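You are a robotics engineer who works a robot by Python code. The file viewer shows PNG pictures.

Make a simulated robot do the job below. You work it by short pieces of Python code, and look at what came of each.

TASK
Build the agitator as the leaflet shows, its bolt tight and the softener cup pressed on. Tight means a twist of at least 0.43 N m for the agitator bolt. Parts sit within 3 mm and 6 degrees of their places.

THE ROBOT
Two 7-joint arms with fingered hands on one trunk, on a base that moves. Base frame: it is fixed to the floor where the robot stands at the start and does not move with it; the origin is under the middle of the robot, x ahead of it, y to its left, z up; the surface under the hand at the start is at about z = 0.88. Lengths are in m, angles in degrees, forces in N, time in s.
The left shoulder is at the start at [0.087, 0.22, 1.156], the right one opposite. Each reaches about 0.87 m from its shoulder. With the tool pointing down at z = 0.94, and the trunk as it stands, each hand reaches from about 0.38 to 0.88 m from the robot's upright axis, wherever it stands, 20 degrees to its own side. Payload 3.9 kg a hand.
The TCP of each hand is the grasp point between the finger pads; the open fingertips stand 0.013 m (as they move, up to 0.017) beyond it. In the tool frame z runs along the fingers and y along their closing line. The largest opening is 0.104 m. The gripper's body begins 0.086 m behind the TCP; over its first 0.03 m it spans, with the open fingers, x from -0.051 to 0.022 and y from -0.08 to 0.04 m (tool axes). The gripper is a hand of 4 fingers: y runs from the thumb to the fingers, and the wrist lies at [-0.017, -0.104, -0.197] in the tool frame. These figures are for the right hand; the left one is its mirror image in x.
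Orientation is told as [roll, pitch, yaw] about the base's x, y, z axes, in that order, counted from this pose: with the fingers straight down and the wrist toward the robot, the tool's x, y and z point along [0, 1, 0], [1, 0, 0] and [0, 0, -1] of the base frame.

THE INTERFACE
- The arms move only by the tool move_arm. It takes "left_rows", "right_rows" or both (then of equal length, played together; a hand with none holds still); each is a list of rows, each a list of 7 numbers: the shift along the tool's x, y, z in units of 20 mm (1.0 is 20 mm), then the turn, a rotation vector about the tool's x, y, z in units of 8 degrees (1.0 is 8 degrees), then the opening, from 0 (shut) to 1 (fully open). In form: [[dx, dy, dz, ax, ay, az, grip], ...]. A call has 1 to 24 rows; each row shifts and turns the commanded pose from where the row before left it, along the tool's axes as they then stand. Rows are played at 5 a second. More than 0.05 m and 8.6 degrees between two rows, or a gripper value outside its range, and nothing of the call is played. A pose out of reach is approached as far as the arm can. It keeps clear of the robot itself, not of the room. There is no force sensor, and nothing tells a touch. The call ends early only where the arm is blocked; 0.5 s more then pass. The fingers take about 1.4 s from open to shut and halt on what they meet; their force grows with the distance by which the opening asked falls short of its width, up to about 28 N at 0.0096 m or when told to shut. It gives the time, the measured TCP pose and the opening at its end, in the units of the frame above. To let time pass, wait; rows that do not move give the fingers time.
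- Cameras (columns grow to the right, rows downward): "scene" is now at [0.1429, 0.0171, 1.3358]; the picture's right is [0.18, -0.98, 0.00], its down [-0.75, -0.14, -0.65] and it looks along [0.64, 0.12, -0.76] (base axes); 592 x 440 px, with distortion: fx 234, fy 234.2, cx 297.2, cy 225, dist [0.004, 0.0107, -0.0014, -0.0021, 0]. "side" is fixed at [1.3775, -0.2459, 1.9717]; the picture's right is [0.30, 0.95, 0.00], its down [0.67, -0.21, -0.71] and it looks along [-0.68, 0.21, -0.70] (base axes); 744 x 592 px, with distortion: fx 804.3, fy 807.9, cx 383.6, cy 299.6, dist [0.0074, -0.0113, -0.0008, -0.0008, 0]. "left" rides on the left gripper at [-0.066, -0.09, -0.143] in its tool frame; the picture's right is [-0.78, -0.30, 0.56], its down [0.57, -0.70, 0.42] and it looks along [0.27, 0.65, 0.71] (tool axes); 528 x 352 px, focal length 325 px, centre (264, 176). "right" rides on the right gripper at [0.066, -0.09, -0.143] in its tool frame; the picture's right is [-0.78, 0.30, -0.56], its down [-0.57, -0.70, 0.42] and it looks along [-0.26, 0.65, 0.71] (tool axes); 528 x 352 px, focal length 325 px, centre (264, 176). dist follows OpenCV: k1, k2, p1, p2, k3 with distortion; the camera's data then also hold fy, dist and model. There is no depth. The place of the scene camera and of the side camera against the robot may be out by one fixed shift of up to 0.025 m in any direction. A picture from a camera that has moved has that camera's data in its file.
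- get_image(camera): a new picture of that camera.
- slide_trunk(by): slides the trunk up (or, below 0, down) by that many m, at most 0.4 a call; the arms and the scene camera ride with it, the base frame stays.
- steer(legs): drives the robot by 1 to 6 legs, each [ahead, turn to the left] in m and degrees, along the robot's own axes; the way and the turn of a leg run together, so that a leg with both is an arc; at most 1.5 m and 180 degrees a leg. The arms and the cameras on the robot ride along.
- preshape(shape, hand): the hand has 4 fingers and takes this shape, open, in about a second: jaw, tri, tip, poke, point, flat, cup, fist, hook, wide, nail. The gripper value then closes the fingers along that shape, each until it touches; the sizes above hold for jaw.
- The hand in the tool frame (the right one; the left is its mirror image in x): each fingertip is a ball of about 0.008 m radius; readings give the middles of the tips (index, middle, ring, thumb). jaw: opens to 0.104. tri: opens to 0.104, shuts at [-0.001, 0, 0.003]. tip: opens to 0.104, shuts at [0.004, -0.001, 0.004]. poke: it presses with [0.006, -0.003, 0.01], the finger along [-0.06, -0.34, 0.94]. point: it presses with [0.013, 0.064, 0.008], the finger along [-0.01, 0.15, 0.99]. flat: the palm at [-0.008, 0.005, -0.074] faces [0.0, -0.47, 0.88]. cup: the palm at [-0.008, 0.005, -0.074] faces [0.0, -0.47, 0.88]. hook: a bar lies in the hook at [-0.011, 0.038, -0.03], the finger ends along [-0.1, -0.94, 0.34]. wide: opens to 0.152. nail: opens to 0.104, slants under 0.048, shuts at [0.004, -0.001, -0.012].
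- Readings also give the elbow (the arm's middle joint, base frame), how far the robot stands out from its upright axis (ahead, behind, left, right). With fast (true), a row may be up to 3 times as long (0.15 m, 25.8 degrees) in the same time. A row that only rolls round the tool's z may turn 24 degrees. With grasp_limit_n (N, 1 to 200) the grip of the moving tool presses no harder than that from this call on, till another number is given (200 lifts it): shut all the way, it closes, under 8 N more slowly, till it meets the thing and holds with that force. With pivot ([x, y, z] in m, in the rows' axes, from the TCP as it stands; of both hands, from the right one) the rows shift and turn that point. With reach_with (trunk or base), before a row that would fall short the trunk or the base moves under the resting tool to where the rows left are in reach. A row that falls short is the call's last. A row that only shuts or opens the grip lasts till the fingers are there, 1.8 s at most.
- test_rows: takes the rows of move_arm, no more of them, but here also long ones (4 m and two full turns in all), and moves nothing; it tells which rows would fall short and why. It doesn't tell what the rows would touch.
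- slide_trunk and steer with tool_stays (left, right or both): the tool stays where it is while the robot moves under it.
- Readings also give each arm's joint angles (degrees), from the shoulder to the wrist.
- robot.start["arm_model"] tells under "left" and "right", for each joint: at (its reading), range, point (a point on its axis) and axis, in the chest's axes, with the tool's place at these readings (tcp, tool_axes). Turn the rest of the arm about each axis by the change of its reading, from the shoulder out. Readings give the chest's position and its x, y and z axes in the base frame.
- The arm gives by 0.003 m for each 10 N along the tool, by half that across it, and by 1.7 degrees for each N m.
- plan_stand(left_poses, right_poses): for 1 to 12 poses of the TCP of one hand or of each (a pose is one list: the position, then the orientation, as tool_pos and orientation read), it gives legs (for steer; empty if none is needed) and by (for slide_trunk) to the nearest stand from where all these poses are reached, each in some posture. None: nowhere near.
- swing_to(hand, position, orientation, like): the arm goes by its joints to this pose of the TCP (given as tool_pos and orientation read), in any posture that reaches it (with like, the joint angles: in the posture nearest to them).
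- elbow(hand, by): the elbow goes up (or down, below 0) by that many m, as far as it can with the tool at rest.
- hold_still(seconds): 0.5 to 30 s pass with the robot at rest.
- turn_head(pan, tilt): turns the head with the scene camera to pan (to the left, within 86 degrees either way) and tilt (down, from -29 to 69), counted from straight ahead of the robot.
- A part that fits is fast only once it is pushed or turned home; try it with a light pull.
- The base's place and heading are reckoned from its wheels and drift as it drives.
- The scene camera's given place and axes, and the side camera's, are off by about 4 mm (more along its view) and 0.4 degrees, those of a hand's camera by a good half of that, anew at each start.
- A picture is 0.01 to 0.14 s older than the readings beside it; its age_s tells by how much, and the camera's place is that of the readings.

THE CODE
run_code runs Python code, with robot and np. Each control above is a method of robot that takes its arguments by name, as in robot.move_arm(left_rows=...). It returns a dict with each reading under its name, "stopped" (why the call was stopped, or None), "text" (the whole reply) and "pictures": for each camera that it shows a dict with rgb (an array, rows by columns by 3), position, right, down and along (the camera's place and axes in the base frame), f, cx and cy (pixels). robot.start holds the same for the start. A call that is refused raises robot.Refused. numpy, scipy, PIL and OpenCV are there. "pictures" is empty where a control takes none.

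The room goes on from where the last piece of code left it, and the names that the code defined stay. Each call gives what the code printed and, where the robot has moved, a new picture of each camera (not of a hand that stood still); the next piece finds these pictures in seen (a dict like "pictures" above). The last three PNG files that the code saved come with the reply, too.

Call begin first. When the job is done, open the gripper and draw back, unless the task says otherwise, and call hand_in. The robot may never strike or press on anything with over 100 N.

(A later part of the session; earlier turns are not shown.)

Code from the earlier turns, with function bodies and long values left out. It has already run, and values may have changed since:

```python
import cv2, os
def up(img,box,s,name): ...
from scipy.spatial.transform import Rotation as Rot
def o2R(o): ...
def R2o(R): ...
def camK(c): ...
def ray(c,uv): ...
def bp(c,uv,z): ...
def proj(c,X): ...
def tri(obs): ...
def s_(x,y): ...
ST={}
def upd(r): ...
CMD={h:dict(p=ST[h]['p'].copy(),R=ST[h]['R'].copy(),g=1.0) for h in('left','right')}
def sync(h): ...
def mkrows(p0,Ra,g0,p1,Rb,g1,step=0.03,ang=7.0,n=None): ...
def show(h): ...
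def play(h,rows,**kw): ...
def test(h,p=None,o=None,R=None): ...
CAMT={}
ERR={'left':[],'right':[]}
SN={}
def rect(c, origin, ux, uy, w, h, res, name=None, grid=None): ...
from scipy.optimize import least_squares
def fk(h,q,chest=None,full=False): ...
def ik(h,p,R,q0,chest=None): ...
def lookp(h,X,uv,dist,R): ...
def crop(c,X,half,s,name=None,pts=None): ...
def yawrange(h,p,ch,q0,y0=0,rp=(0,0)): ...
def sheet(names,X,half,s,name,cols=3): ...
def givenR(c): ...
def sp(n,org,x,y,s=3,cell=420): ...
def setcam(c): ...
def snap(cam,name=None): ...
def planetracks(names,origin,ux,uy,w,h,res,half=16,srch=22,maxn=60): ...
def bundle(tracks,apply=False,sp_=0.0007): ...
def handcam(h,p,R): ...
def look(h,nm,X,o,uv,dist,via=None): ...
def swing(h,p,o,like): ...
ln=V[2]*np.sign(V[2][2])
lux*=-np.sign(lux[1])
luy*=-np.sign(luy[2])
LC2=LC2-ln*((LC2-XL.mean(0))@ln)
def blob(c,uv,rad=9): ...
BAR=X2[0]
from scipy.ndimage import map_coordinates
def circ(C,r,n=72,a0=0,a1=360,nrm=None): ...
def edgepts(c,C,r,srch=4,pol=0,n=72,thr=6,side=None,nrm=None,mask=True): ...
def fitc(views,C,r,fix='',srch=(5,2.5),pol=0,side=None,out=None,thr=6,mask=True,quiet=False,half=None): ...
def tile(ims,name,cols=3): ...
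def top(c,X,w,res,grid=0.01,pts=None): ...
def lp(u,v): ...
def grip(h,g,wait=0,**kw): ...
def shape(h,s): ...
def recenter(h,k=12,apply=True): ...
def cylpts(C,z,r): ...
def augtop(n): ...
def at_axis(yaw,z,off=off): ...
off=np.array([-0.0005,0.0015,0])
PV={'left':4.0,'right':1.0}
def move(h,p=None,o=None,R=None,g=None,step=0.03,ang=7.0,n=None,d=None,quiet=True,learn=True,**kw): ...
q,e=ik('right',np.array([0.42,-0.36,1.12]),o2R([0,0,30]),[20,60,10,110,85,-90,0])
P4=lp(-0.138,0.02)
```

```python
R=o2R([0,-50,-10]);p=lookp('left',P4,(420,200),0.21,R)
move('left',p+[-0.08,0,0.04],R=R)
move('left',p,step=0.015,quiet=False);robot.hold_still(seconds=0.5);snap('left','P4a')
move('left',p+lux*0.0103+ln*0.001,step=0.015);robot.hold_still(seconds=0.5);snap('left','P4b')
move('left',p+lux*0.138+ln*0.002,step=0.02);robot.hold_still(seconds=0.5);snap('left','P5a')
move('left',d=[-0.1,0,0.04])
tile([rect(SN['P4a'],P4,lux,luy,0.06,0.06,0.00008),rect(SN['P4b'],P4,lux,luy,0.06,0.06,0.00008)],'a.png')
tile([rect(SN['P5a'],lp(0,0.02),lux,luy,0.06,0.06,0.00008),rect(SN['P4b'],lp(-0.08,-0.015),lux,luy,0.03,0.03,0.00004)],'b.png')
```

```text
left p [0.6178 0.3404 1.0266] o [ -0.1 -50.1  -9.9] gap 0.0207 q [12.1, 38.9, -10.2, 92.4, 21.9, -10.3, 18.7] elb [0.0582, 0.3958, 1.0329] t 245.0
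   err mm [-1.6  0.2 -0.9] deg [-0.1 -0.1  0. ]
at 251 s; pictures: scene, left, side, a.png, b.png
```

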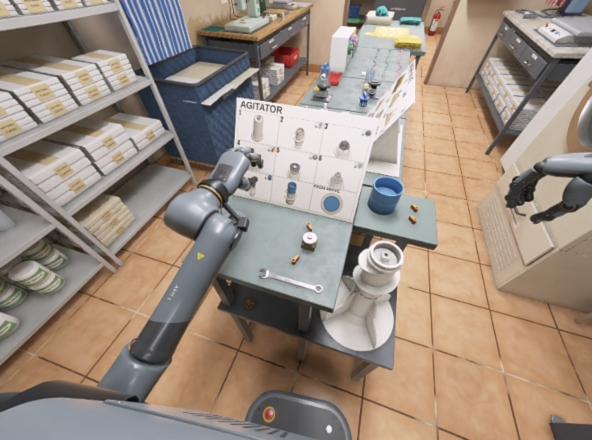

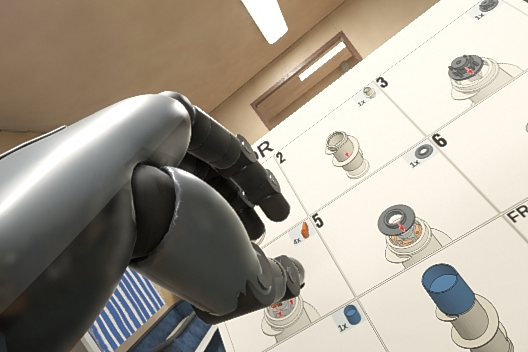

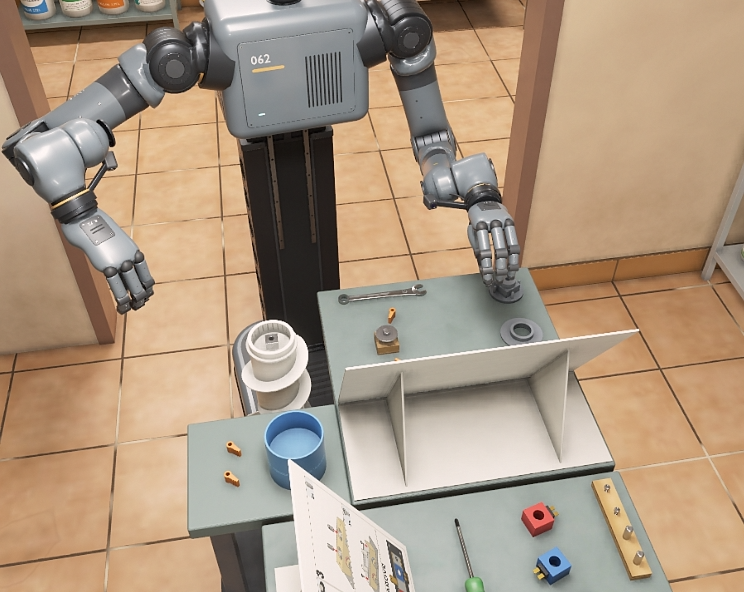

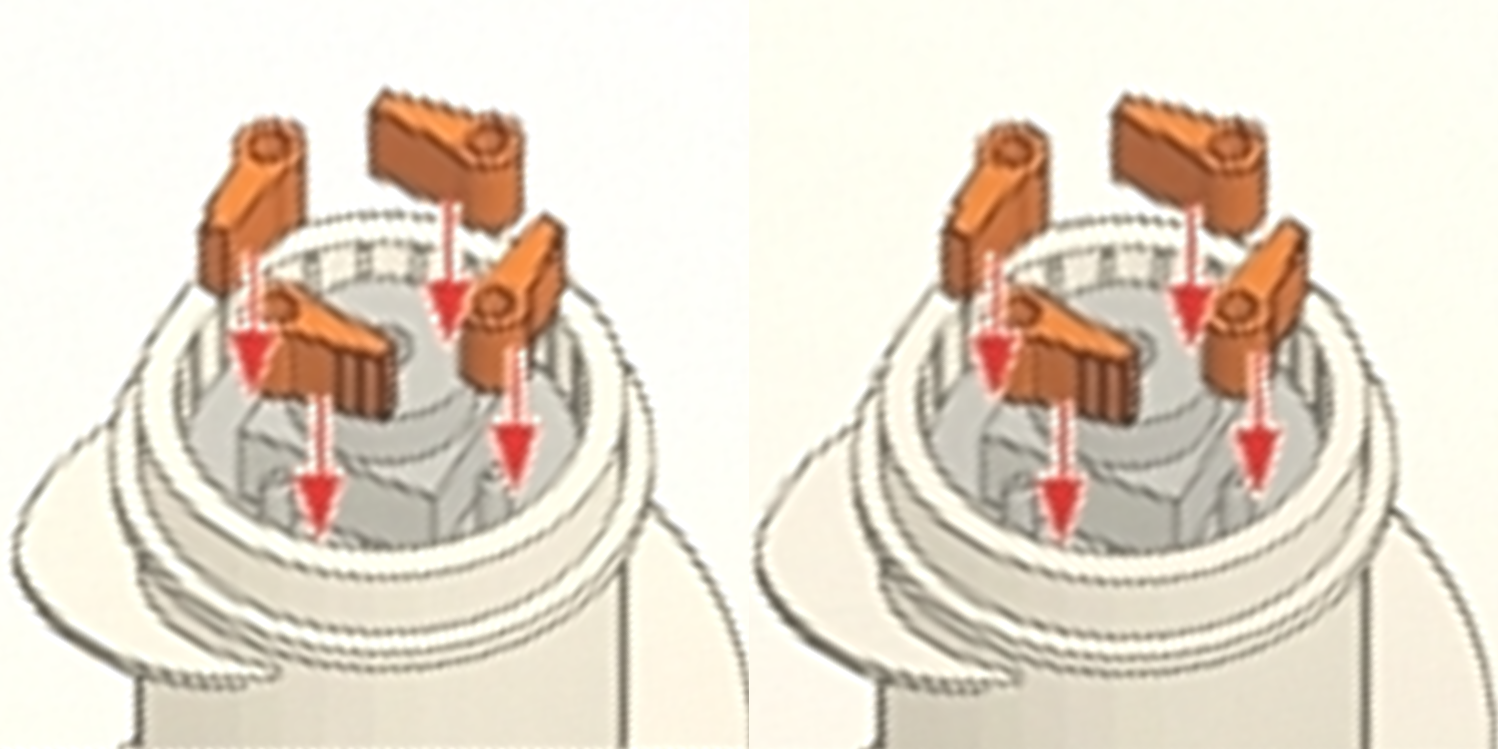

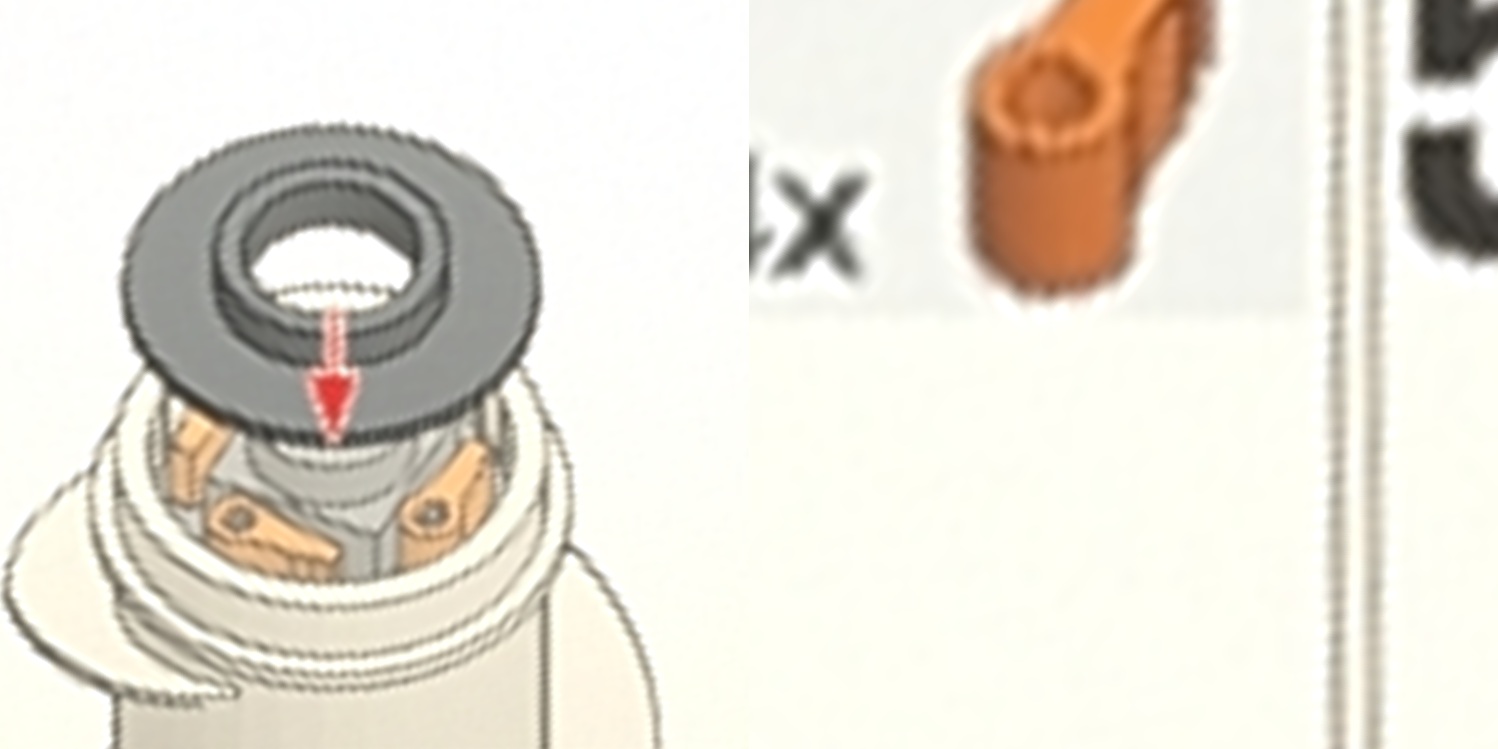

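```python
move('left',[0.44,0.33,1.05],o=[0,0,-20])
shape('left','tri')
CAM0=np.array([0.366,0.3119,0.9])
look('left','C1',CAM0,[0,0,-10],(410,230),0.22)
look('left','C2',CAM0,[0,0,-90],(410,230),0.22)
look('left','C3',CAM0,[0,0,-45],(410,230),0.22)
CV=['C1','C2','C3']
cb=fitc(CV,[0.3659,0.3118,0.916],0.0046,pol=1,srch=(5,3,2))
cd=fitc(CV,[cb[0],cb[1],0.8884],0.0336,pol=-1,srch=(3,2))
def sq(C,half,yaw,n=10):
    t=np.linspace(-1,1,n);o=[]
    for k in range(4):
        a=np.radians(yaw+90*k);nx=np.array([np.cos(a),np.sin(a),0]);ty=np.array([-np.sin(a),np.cos(a),0])
        o+=[np.array(C)+half*(nx+s*ty) for s in t]
    return np.array(o)
def pins(C,yaw):
    a=np.radians(yaw-17.5+90*np.arange(4)); return np.array(C)+0.0256*np.c_[np.cos(a),np.sin(a),0*a]
C=np.array([cb[0],cb[1],cb[2]-0.0112])
tile([top(n,C,0.07,0.00014,pts=np.vstack([sq(C,0.01775,19.1),pins(C,19.1)])) for n in CV],'a.png')
```

```text
C1 tcp [0.3839 0.3701 0.961 ] cam [0.2871 0.3233 1.1051] every row is in reach
left fingertips at
C2 tcp [0.4264 0.3044 0.961 ] cam [0.3635 0.3916 1.1051] every row is in reach
left fingertips at
C3 tcp [0.414  0.3493 0.961 ] cam [0.3079 0.3665 1.1051] every row is in reach
left fingertips at
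circle [0.3678 0.3122 0.9163 0.0046] n 216 med 0.15
circle [0.3676 0.3122 0.8893 0.0333] n 197 med 0.13
at 264 s; pictures: scene, left, side, a.png
```

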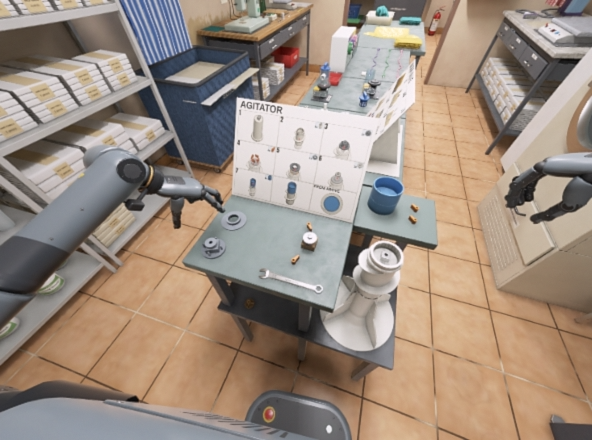

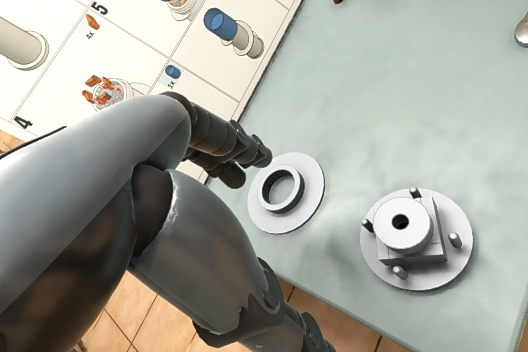

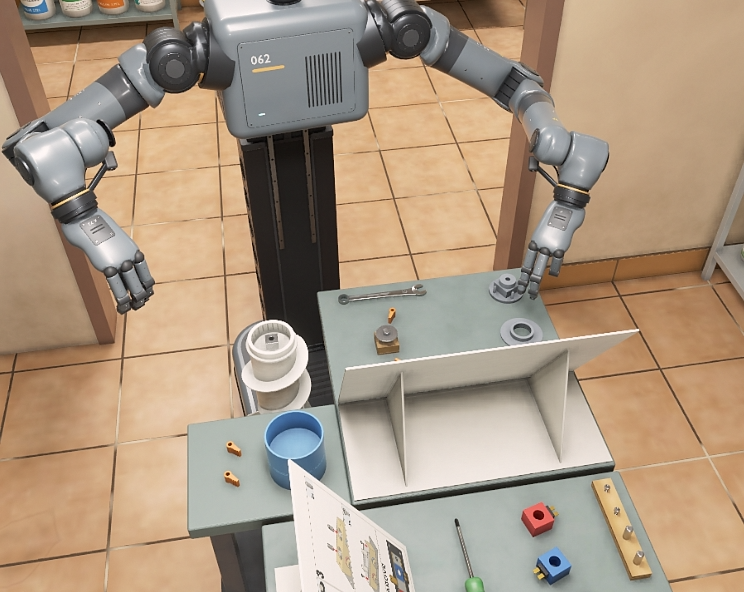

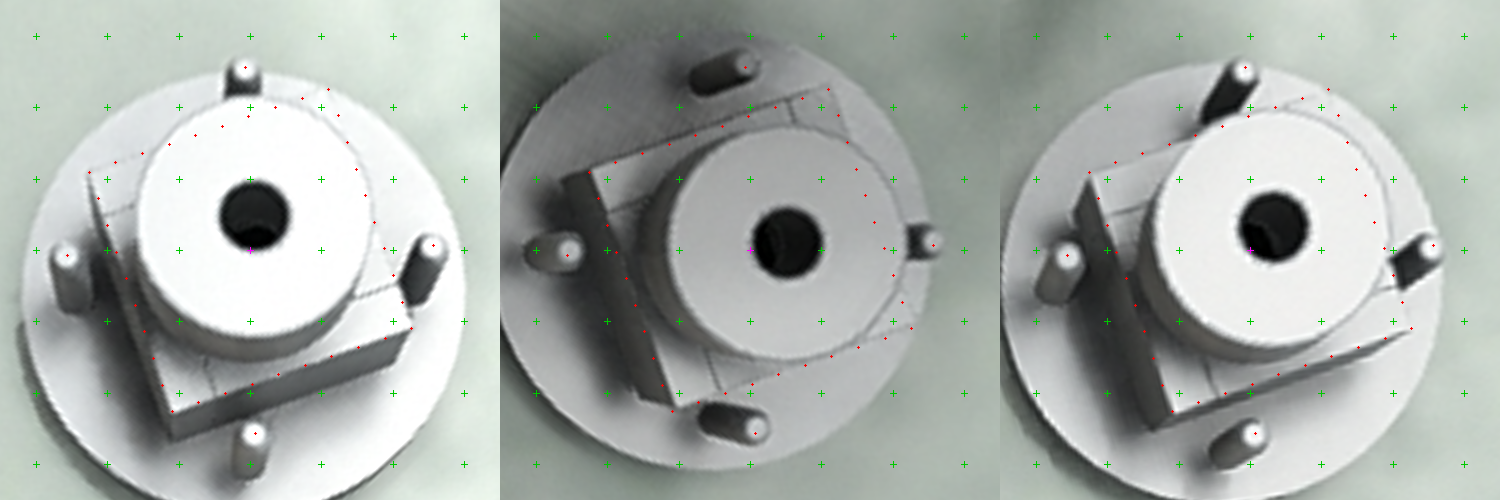

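```python
CAMP=np.array([0.3677,0.3122,0.916])
def tcp_for(X,R,off): return np.array(X,float)-R@np.array(off,float)
R=o2R([0,0,-20])
grip('left',0.42)
move('left',tcp_for(CAMP+[0,0,0.03],R,[0.0003,0.0008,0]),R=R)
move('left',tcp_for(CAMP+[0,0,0.012],R,[0.0003,0.0008,0]),R=R,step=0.006,quiet=False)
c=snap('left','C4'); x=fitc([c],CAMP,0.0046,fix='zr',pol=1,srch=(3,2),mask=False); x2=fitc([c],CAMP-[0,0,0.027],0.0334,fix='zr',pol=-1,srch=(3,2),side='near')
def tipsb(h,c=None):
    if c is None: return CMD[h]['p']+ST[h]['tips']@CMD[h]['R'].T
    return c['ep']+ST[h]['tips']@c['mR'].T
crop(c,CAMP,80,6,'a.png',pts=np.vstack([circ(CAMP,0.0154),tipsb('left',c)]));
```

```text
left p [0.3667 0.3123 0.9293] o [  0.    0.1 -20.1] gap 0.0421 q [-13.4, 50.7, -1.4, 130.0, 45.5, -65.4, 8.2] elb [-0.0643, 0.4473, 1.067] t 270.4
   err mm [-0.1  0.1  1.3] deg [ 0.   0.1 -0.1]
circle [0.3676 0.3115 0.916  0.0046] n 72 med 0.04
circle [0.3674 0.3115 0.889  0.0334] n 31 med 0.04
a.png origin 205 166 scale 6
at 270 s; pictures: scene, left, side, a.png
```

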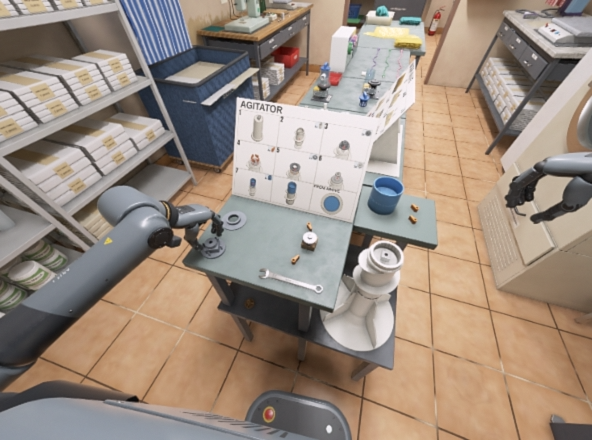

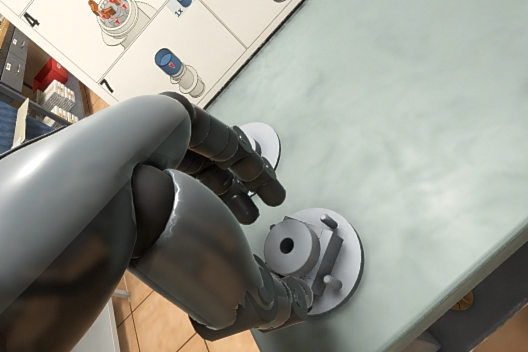

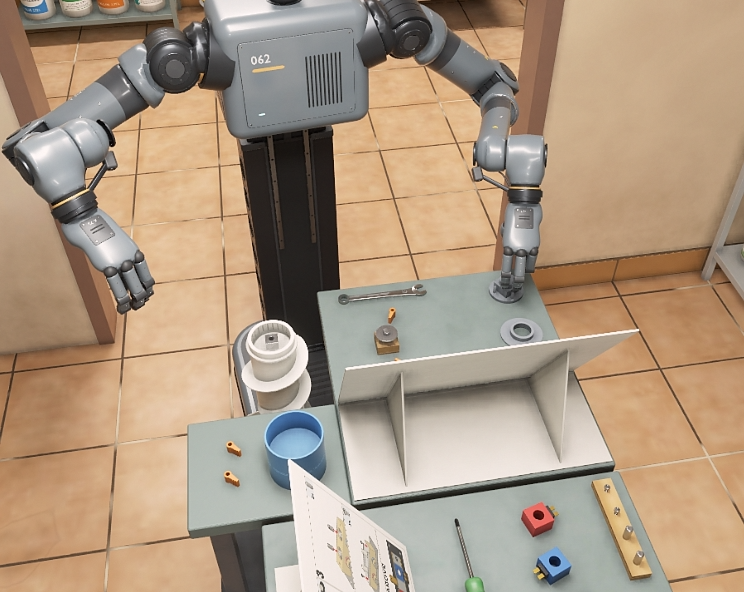

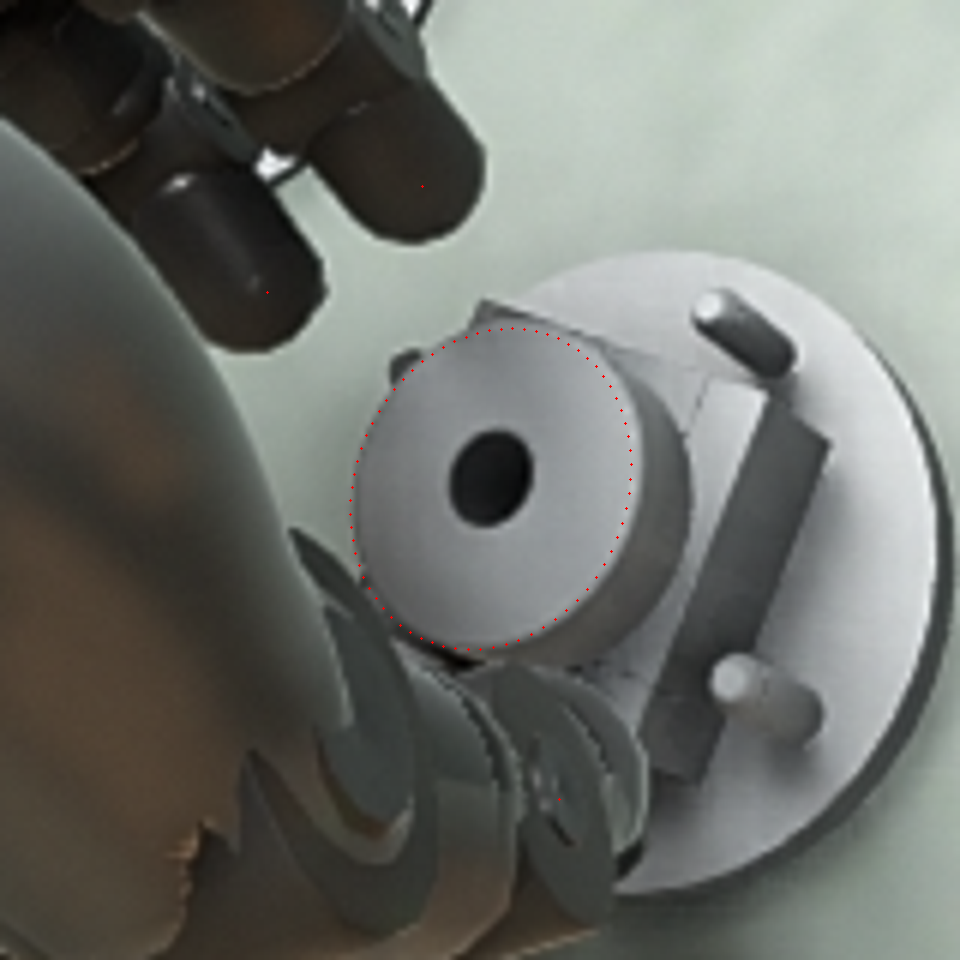

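```python
CAMP=np.array([0.3676,0.3118,0.916])
move('left',tcp_for(CAMP+[0,0,0.0003],R,[0.0003,0.0008,0]),R=R,step=0.004,quiet=False,learn=False)
move('left',g=0.32,n=2,grasp_limit_n=10); grip('left',0.1,2); print(ST['left']['gap'],ST['left']['tips'])
c=snap('left','C5')
for i in range(1): move('left',d=[0,0,0.024],step=0.006)
print(ST['left']['gap'],ST['left']['tips'])
c=snap('left','C6')
tile([crop(SN[n],SN[n]['ep'],80,4,pts=np.vstack([circ(SN[n]['ep']+SN[n]['mR']@np.array([0.0003,0.0008,0.0003]),0.0154)])) for n in('C5','C6')],'a.png')
```

```text
left p [0.3664 0.3126 0.917 ] o [  0.    0.1 -20.1] gap 0.0421 q [-13.8, 50.1, -2.7, 128.9, 44.3, -63.9, 7.6] elb [-0.0651, 0.4451, 1.0681] t 271.3
   err mm [-0.3  0.8  0.7] deg [ 0.   0.1 -0.1]
0.0242 [[-0.0089  0.021   0.004 ]
 [ 0.0109  0.02    0.0044]
 [ 0.0296 -0.0073 -0.062 ]
 [ 0.0005 -0.0209  0.003 ]]
0.0243 [[-0.0089  0.021   0.004 ]
 [ 0.0109  0.02    0.0044]
 [ 0.0301 -0.0048 -0.0638]
 [ 0.0005 -0.0209  0.003 ]]
at 276 s; pictures: scene, left, side, a.png
```

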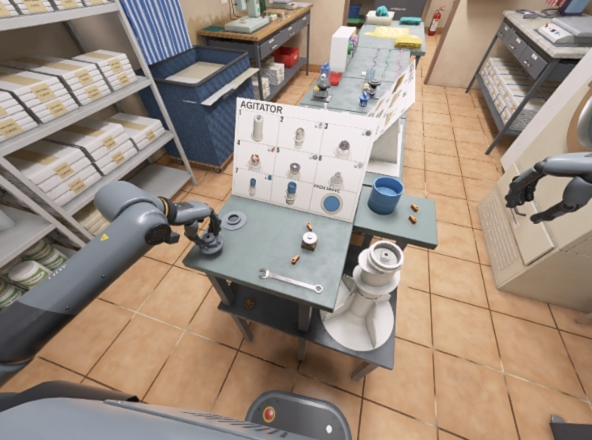

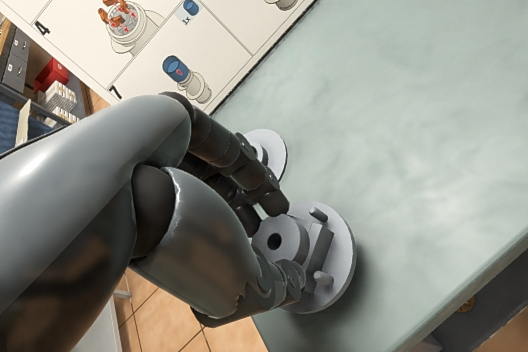

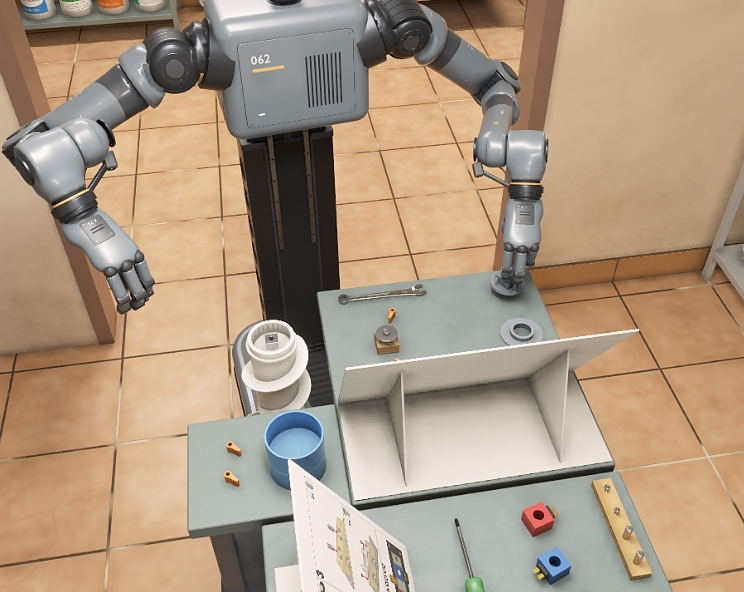

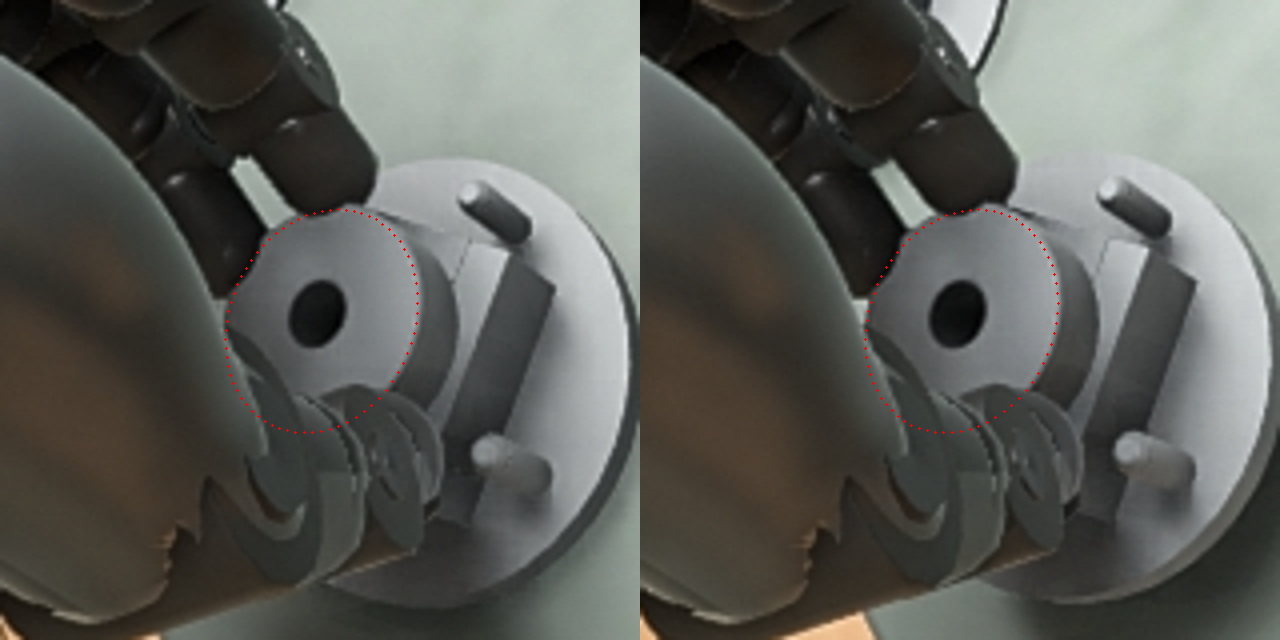

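```python
def curve(Pn,closed=False):
    Pn=np.array(Pn,float); T=np.roll(Pn,-1,0)-np.roll(Pn,1,0) if closed else np.gradient(Pn,axis=0)
    return Pn,T/np.linalg.norm(T,axis=1)[:,None]
def seg(a,b,n=8): return curve(np.array(a)+np.linspace(0.12,0.88,n)[:,None]*(np.array(b)-np.array(a)))
def join(cs): return np.vstack([c[0] for c in cs]),np.vstack([c[1] for c in cs])
def rz(a): return Rot.from_euler('z',a,degrees=True).as_matrix()
# cam frame: origin at boss top centre, x = hub face normal
HS=0.01775;ZH=-0.0112;ZD=-0.027
cor=[np.array([sx*HS,sy*HS,ZH]) for sx,sy in((1,-1),(1,1),(-1,1),(-1,-1))]
CAMM=join([curve(circ([0,0,0],0.0046,24),True),curve(circ([0,0,0],0.0154,48),True),curve(circ([0,0,ZD],0.0334,72),True)]+[seg(cor[i],cor[(i+1)%4],12) for i in range(4)]+[seg(c_,c_+[0,0,ZD-ZH],5) for c_ in cor])
def cam_occ(Q,eye):
    # Q, eye in cam frame: hidden by boss, hub?
    t=np.linspace(0.0012,0.06,60);v=eye-Q;v/=np.linalg.norm(v,axis=1)[:,None];S=Q[:,None]+t[None,:,None]*v[:,None]
    r=np.hypot(S[...,0],S[...,1]);z=S[...,2]
    return (((r<0.0152)&(z<-0.0002)&(z>ZH))|((np.abs(S[...,:2]).max(-1)<HS-0.0002)&(z<ZH-0.0002)&(z>ZD))).any(1)
def findedges(c,Pw,Tw,srch,thr=6,valid=None):
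    g=cv2.GaussianBlur(c['rgb'].astype(np.float32),(0,0),0.6)
    U=np.atleast_2d(proj(c,Pw));T=np.atleast_2d(proj(c,Pw+Tw*1e-4))-U;N=np.c_[T[:,1],-T[:,0]];N/=np.linalg.norm(N,axis=1)[:,None]+1e-12
    t=np.arange(-srch-1,srch+1.01,0.25);idx=[];E=[]
    for k,(u,nn) in enumerate(zip(U,N)):
        if valid is not None and not valid[k]: continue
        if not(3<u[0]<g.shape[1]-4 and 3<u[1]<g.shape[0]-4): continue
        if c.get('mask') is not None and c['mask'][int(u[1]),int(u[0])]: continue
        q=u+t[:,None]*nn
        pr=np.stack([map_coordinates(g[...,ch],[q[:,1],q[:,0]],order=1) for ch in range(3)],1)
        dm=np.linalg.norm(pr[4:]-pr[:-4],axis=1)/1.732;tc=t[2:-2]
        i=np.argmax(dm*np.exp(-0.5*(tc/(srch*0.9))**2))
        while 0<i<len(dm)-1 and max(dm[i-1],dm[i+1])>dm[i]: i+=1 if dm[i+1]>dm[i-1] else -1
        if dm[i]<thr or i in(0,len(dm)-1): continue
        w=np.clip(dm[max(0,i-3):i+4]-0.6*dm[i],0,None); tt=(tc[max(0,i-3):i+4]*w).sum()/w.sum()
        idx.append(k);E.append(u+tt*nn)
    idx=np.array(idx,int);return idx,np.array(E).reshape(-1,2),N[idx]
def fitpose(views,M,p,R,occ=None,srch=(4,2.5,1.5),prior=(3,3,3,3,3,5),out=None,half=70,s=4,quiet=False,thr=6):
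    views=[SN[v] if isinstance(v,str) else v for v in views];p0=np.array(p,float);R0_=R.copy();x=np.zeros(6)
    def pose(x): return p0+x[:3]*1e-3,Rot.from_rotvec(np.radians(x[3:])).as_matrix()@R0_
    for sr in srch:
        pp,RR=pose(x);D_=[]
        for c in views:
            Mv=M(RR.T@(np.array(c['position'])-pp)) if callable(M) else M
            val=None if occ is None else ~occ(Mv[0],RR.T@(np.array(c['position'])-pp))
            D_.append((Mv,*findedges(c,pp+Mv[0]@RR.T,Mv[1]@RR.T,sr,thr=thr,valid=val)))
        def f(x):
            pp,RR=pose(x);o=[]
            for c,(Mv,idx,E,N) in zip(views,D_):
                if len(idx)==0: continue
                e=((np.atleast_2d(proj(c,pp+Mv[0][idx]@RR.T))-E)*N).sum(1)/0.4
                o.append(np.sign(e)*np.sqrt(np.log1p(e*e))*0.6)
            return np.r_[np.concatenate(o),x/np.array(prior)]
        so=least_squares(f,x);x=so.x
    pp,RR=pose(x)
    if not quiet: print('pose',pp,'rpy',Rot.from_matrix(RR).as_euler('xyz',degrees=True).round(2),'n',[len(d[1]) for d in D_],'sd',np.sqrt(np.diag(np.linalg.pinv(so.jac.T@so.jac))).round(2))
    if out: tile([crop(c,pp,half,s,pts=pp+d[0][0][d[1]]@RR.T) for c,d in zip(views,D_)],out)
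    return pp,RR
def handmask(c,poly):
    m=np.zeros((352,528),np.uint8);cv2.fillPoly(m,[np.array(poly,np.int32)],1);c['mask']=m;return c
def intool(c,p,R): return c['mR'].T@(p-c['ep']),c['mR'].T@R
MK_TRI=[[0,145],[160,85],[200,95],[255,140],[292,205],[285,218],[262,222],[252,244],[272,262],[290,258],[308,272],[304,305],[200,330],[200,352],[0,352]]
c=handmask(SN['C5'],MK_TRI); pp,RR=fitpose([c],CAMM,CAMP,rz(19.1),cam_occ,prior=(2,2,0.3,1,1,3)); print(intool(c,pp,RR)[0])
c=handmask(SN['C6'],MK_TRI); pp,RR=fitpose([c],CAMM,pp+[0,0,0.024],RR,cam_occ,prior=(1,1,0.5,3,3,3),out='a.png',s=6); HP,HR=intool(c,pp,RR); print(HP)
move('left',d=[0,0,0.06],step=0.02)
move('left',[BAR[0],BAR[1],1.0],o=[0,0,-46.4],step=0.025,quiet=False)
```

```text
pose [0.3671 0.3119 0.9162] rpy [ 0.27 -0.06 20.8 ] n [99] sd [0.18 0.11 0.26 0.31 0.39 0.64]
[0.     0.0011 0.0002]
pose [0.3673 0.312  0.9405] rpy [-1.18 -0.92 21.41] n [91] sd [0.25 0.11 0.38 0.33 0.48 0.67]
[-0.0004  0.0006 -0.0008]
left p [ 0.4028 -0.1572  0.9991] o [  0.    0.2 -46.6] gap 0.0239 q [48.1, 12.8, -54.7, 103.2, 30.9, -79.5, 31.7] elb [0.2079, 0.2305, 1.0731] t 281.0
   err mm [-0.7  0.  -0.9] deg [ 0.1  0.1 -0.2]
at 281 s; pictures: scene, left, side, a.png
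```

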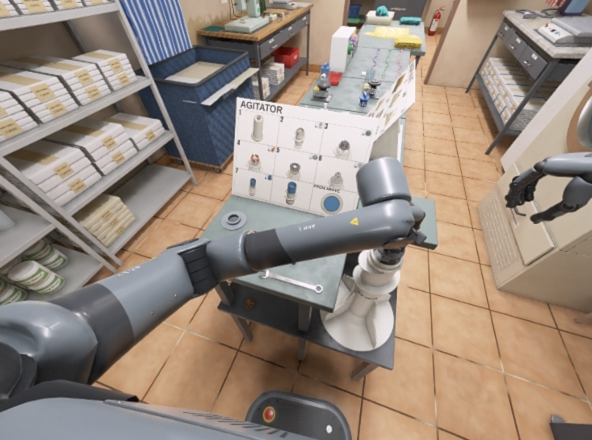

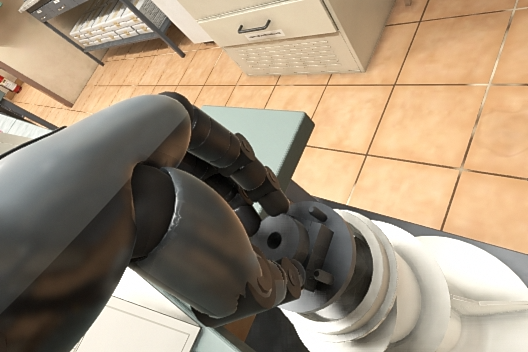

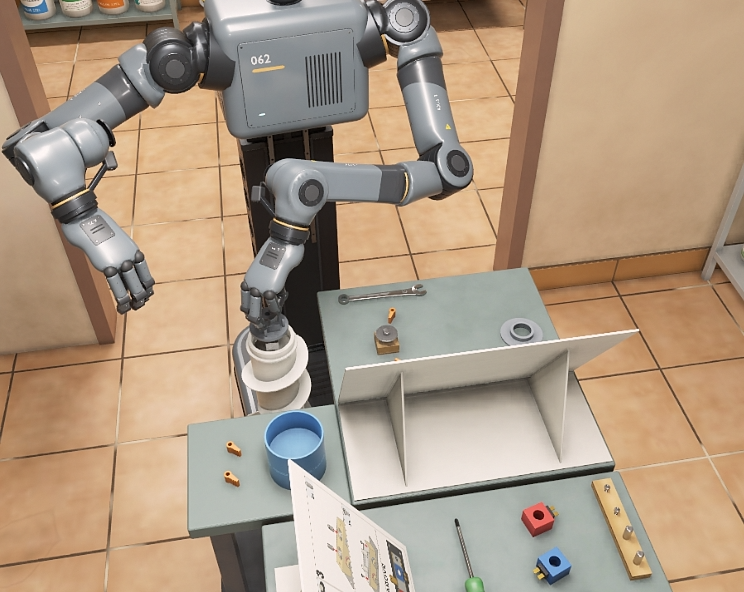

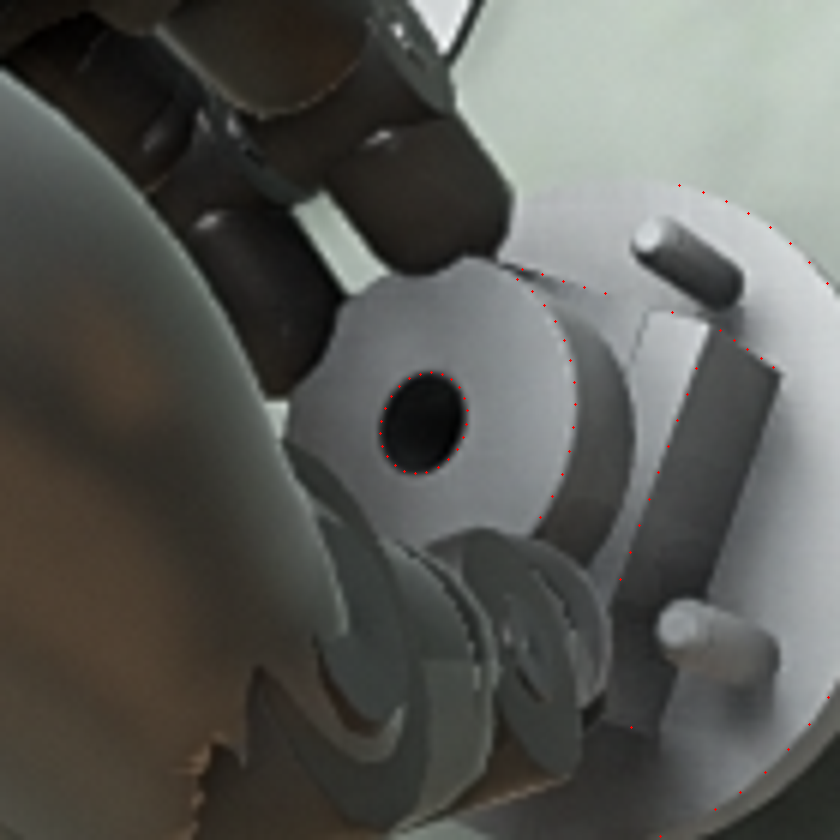

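```python
HD=0.0108
cd_=[np.array([sx*HD,sy*HD,0]) for sx,sy in((1,-1),(1,1),(-1,1),(-1,-1))]
DRM=join([curve(circ([0,0,0],0.0046,24),True)]+[seg(cd_[i],cd_[(i+1)%4],12) for i in range(4)])
dp,dR=fitpose(['RC2','RC3','RC4','RC5','LC4'],DRM,BAR,rz(-7.3),srch=(2,1.5),prior=(1,1,1,0.1,0.1,3),out='b.png',half=30,s=8)
look('right','C8',[BAR[0],BAR[1],0.965],[0,-10,65],(170,100),0.25)
c=handmask(snap('left','C7'),MK_TRI)
pp=c['ep']+c['mR']@HP;RR=c['mR']@HR
pp,RR=fitpose(['C7','C8'],CAMM,pp,RR,cam_occ,prior=(1,1,1,2,2,2),srch=(2.5,1.5),out='a.png',s=4,half=90); print(intool(c,pp,RR)[0])
```

```text
pose [ 0.4034 -0.1572  0.9345] rpy [ 0.01 -0.   -7.46] n [64, 64, 71, 70, 72] sd [0.05 0.04 0.09 0.1  0.1  0.44]
C8 tcp [ 0.4456 -0.2725  0.9903] cam [ 0.3392 -0.3477  1.1136] every row is in reach
right fingertips a
pose [ 0.4031 -0.1579  0.9995] rpy [-0.67 -0.84 -4.36] n [81, 56] sd [0.12 0.09 0.18 0.3  0.32 0.48]
[-0.0005  0.001  -0.0009]
at 283 s; pictures: scene, right, side, b.png, a.png
```

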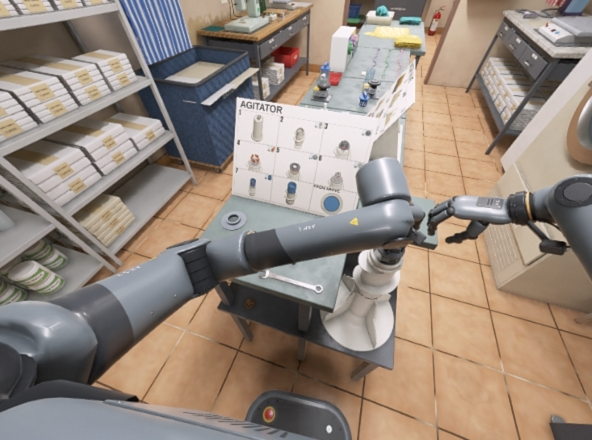

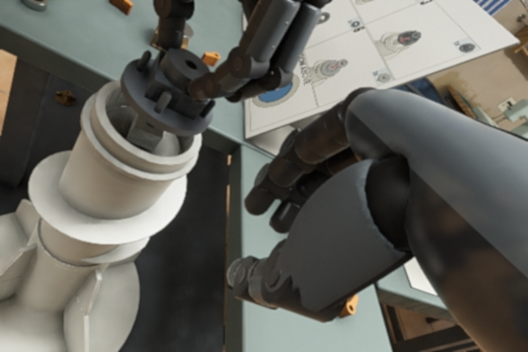

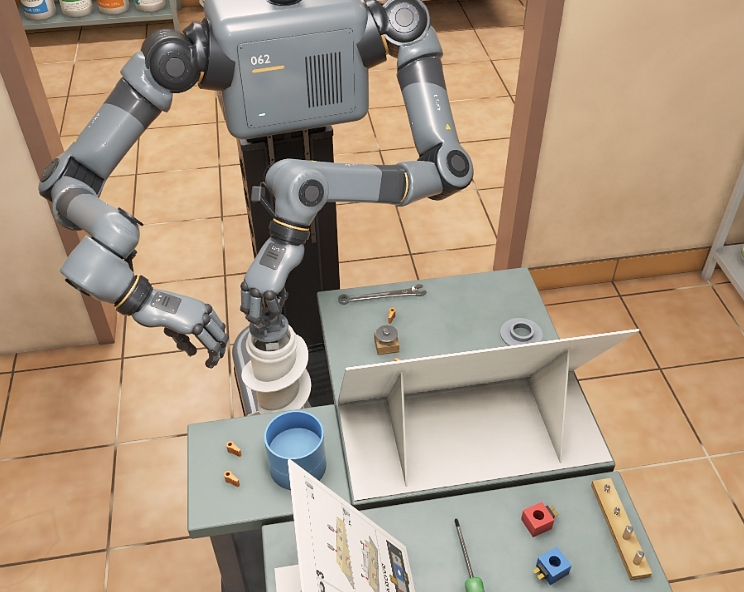

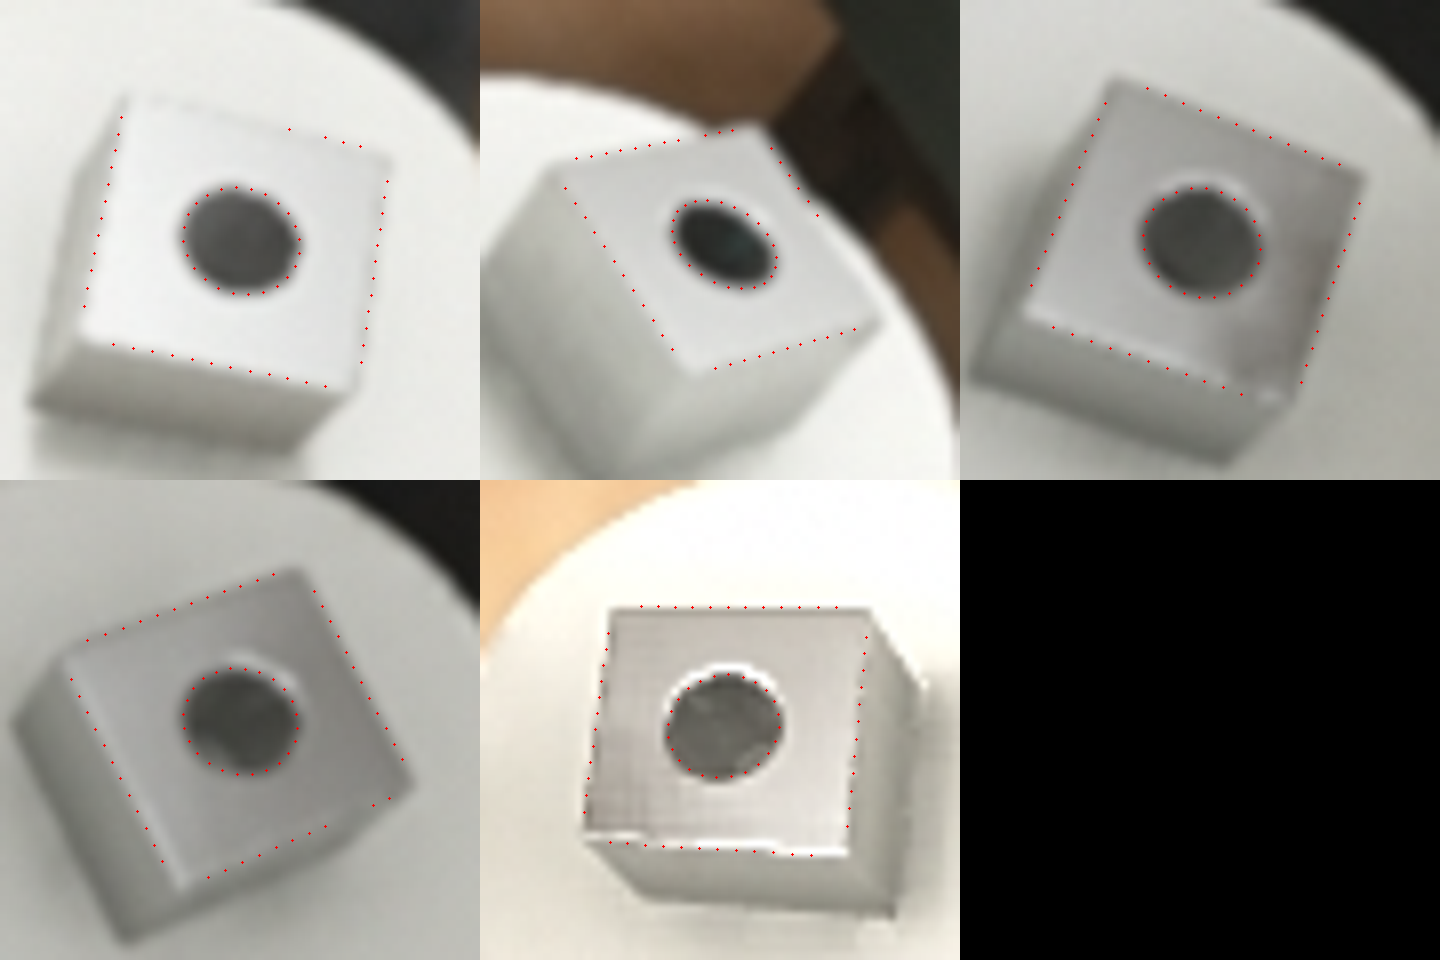

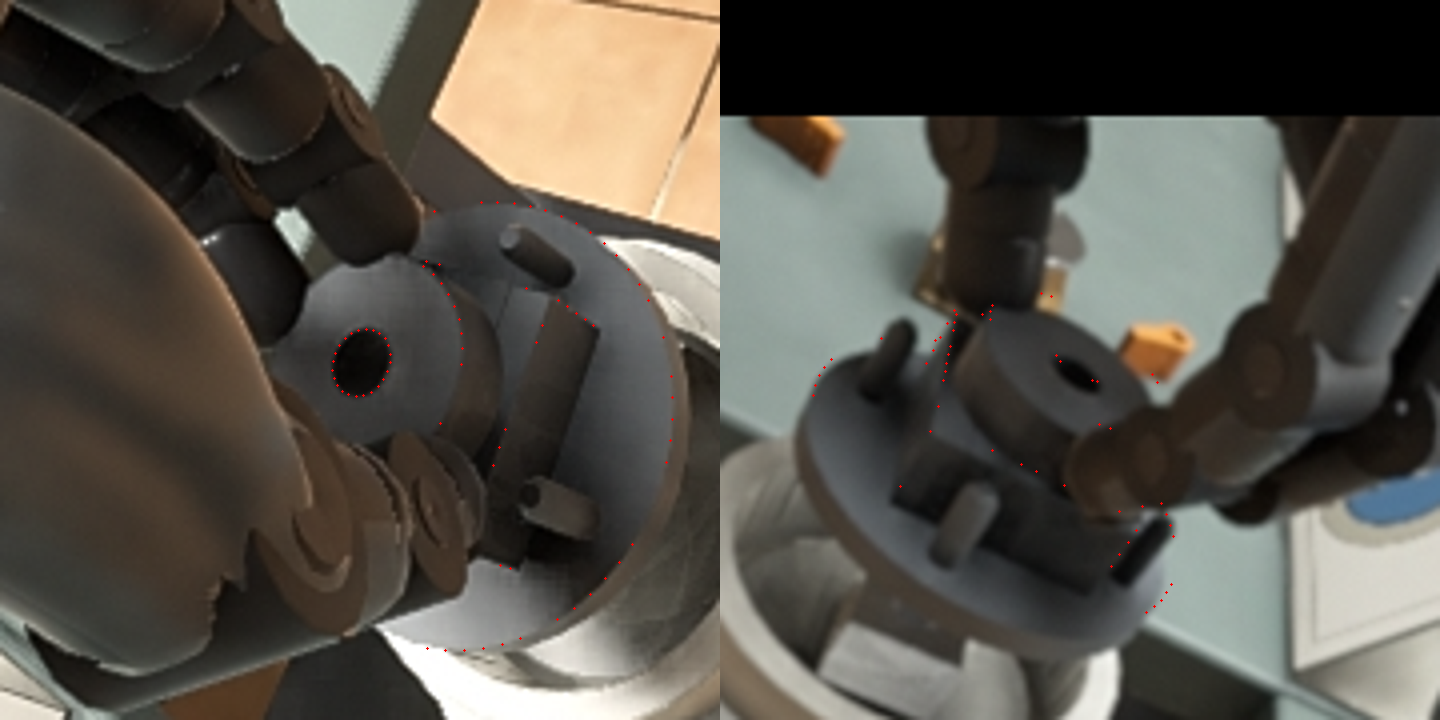

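```python
def gam(c,g=0.55):
    d=dict(c); d['rgb']=(255*(c['rgb']/255.)**g).astype(np.uint8); return d
c8=gam(SN['C8']);c7=gam(SN['C7'])
RIM=np.array([0.4034,-0.1572,0.9378])
xo=fitc([c8],RIM,0.041,fix='r',side='near',srch=(3,2)); xo=fitc([c8],RIM,0.041,fix='rz',side='near',srch=(3,2))
xo=fitc([c7],RIM,0.041,fix='rz',side='near',srch=(3,2),mask=False)
p8,R8=fitpose([c8],CAMM,pp,RR,cam_occ,prior=(1,1,1,2,2,2),srch=(4,2.5,1.5))
p7,R7=fitpose([c7],CAMM,pp,RR,cam_occ,prior=(1,1,1,2,2,2),srch=(2.5,1.5))
pts=np.vstack([pp+CAMM[0]@RR.T,circ(RIM,0.041),circ(RIM,0.0348),pins(pp+[0,0,ZH],-4.4)])
crop(c8,pp-[0,0,0.035],80,7,'a.png',pts=pts);
```

```text
circle [ 0.4025 -0.1583  0.9397  0.041 ] n 35 med 0.16
circle [ 0.4031 -0.1567  0.9378  0.041 ] n 33 med 0.17
circle [ 0.4043 -0.1577  0.9378  0.041 ] n 26 med 0.12
pose [ 0.4034 -0.1591  0.9971] rpy [-1.13  0.14 -4.96] n [133] sd [0.16 0.48 0.32 0.33 0.34 0.51]
pose [ 0.4034 -0.158   0.9991] rpy [-0.57 -0.11 -4.12] n [82] sd [0.31 0.12 0.48 0.31 0.56 0.68]
a.png origin 88 17 scale 7
at 283 s; pictures: a.png
```

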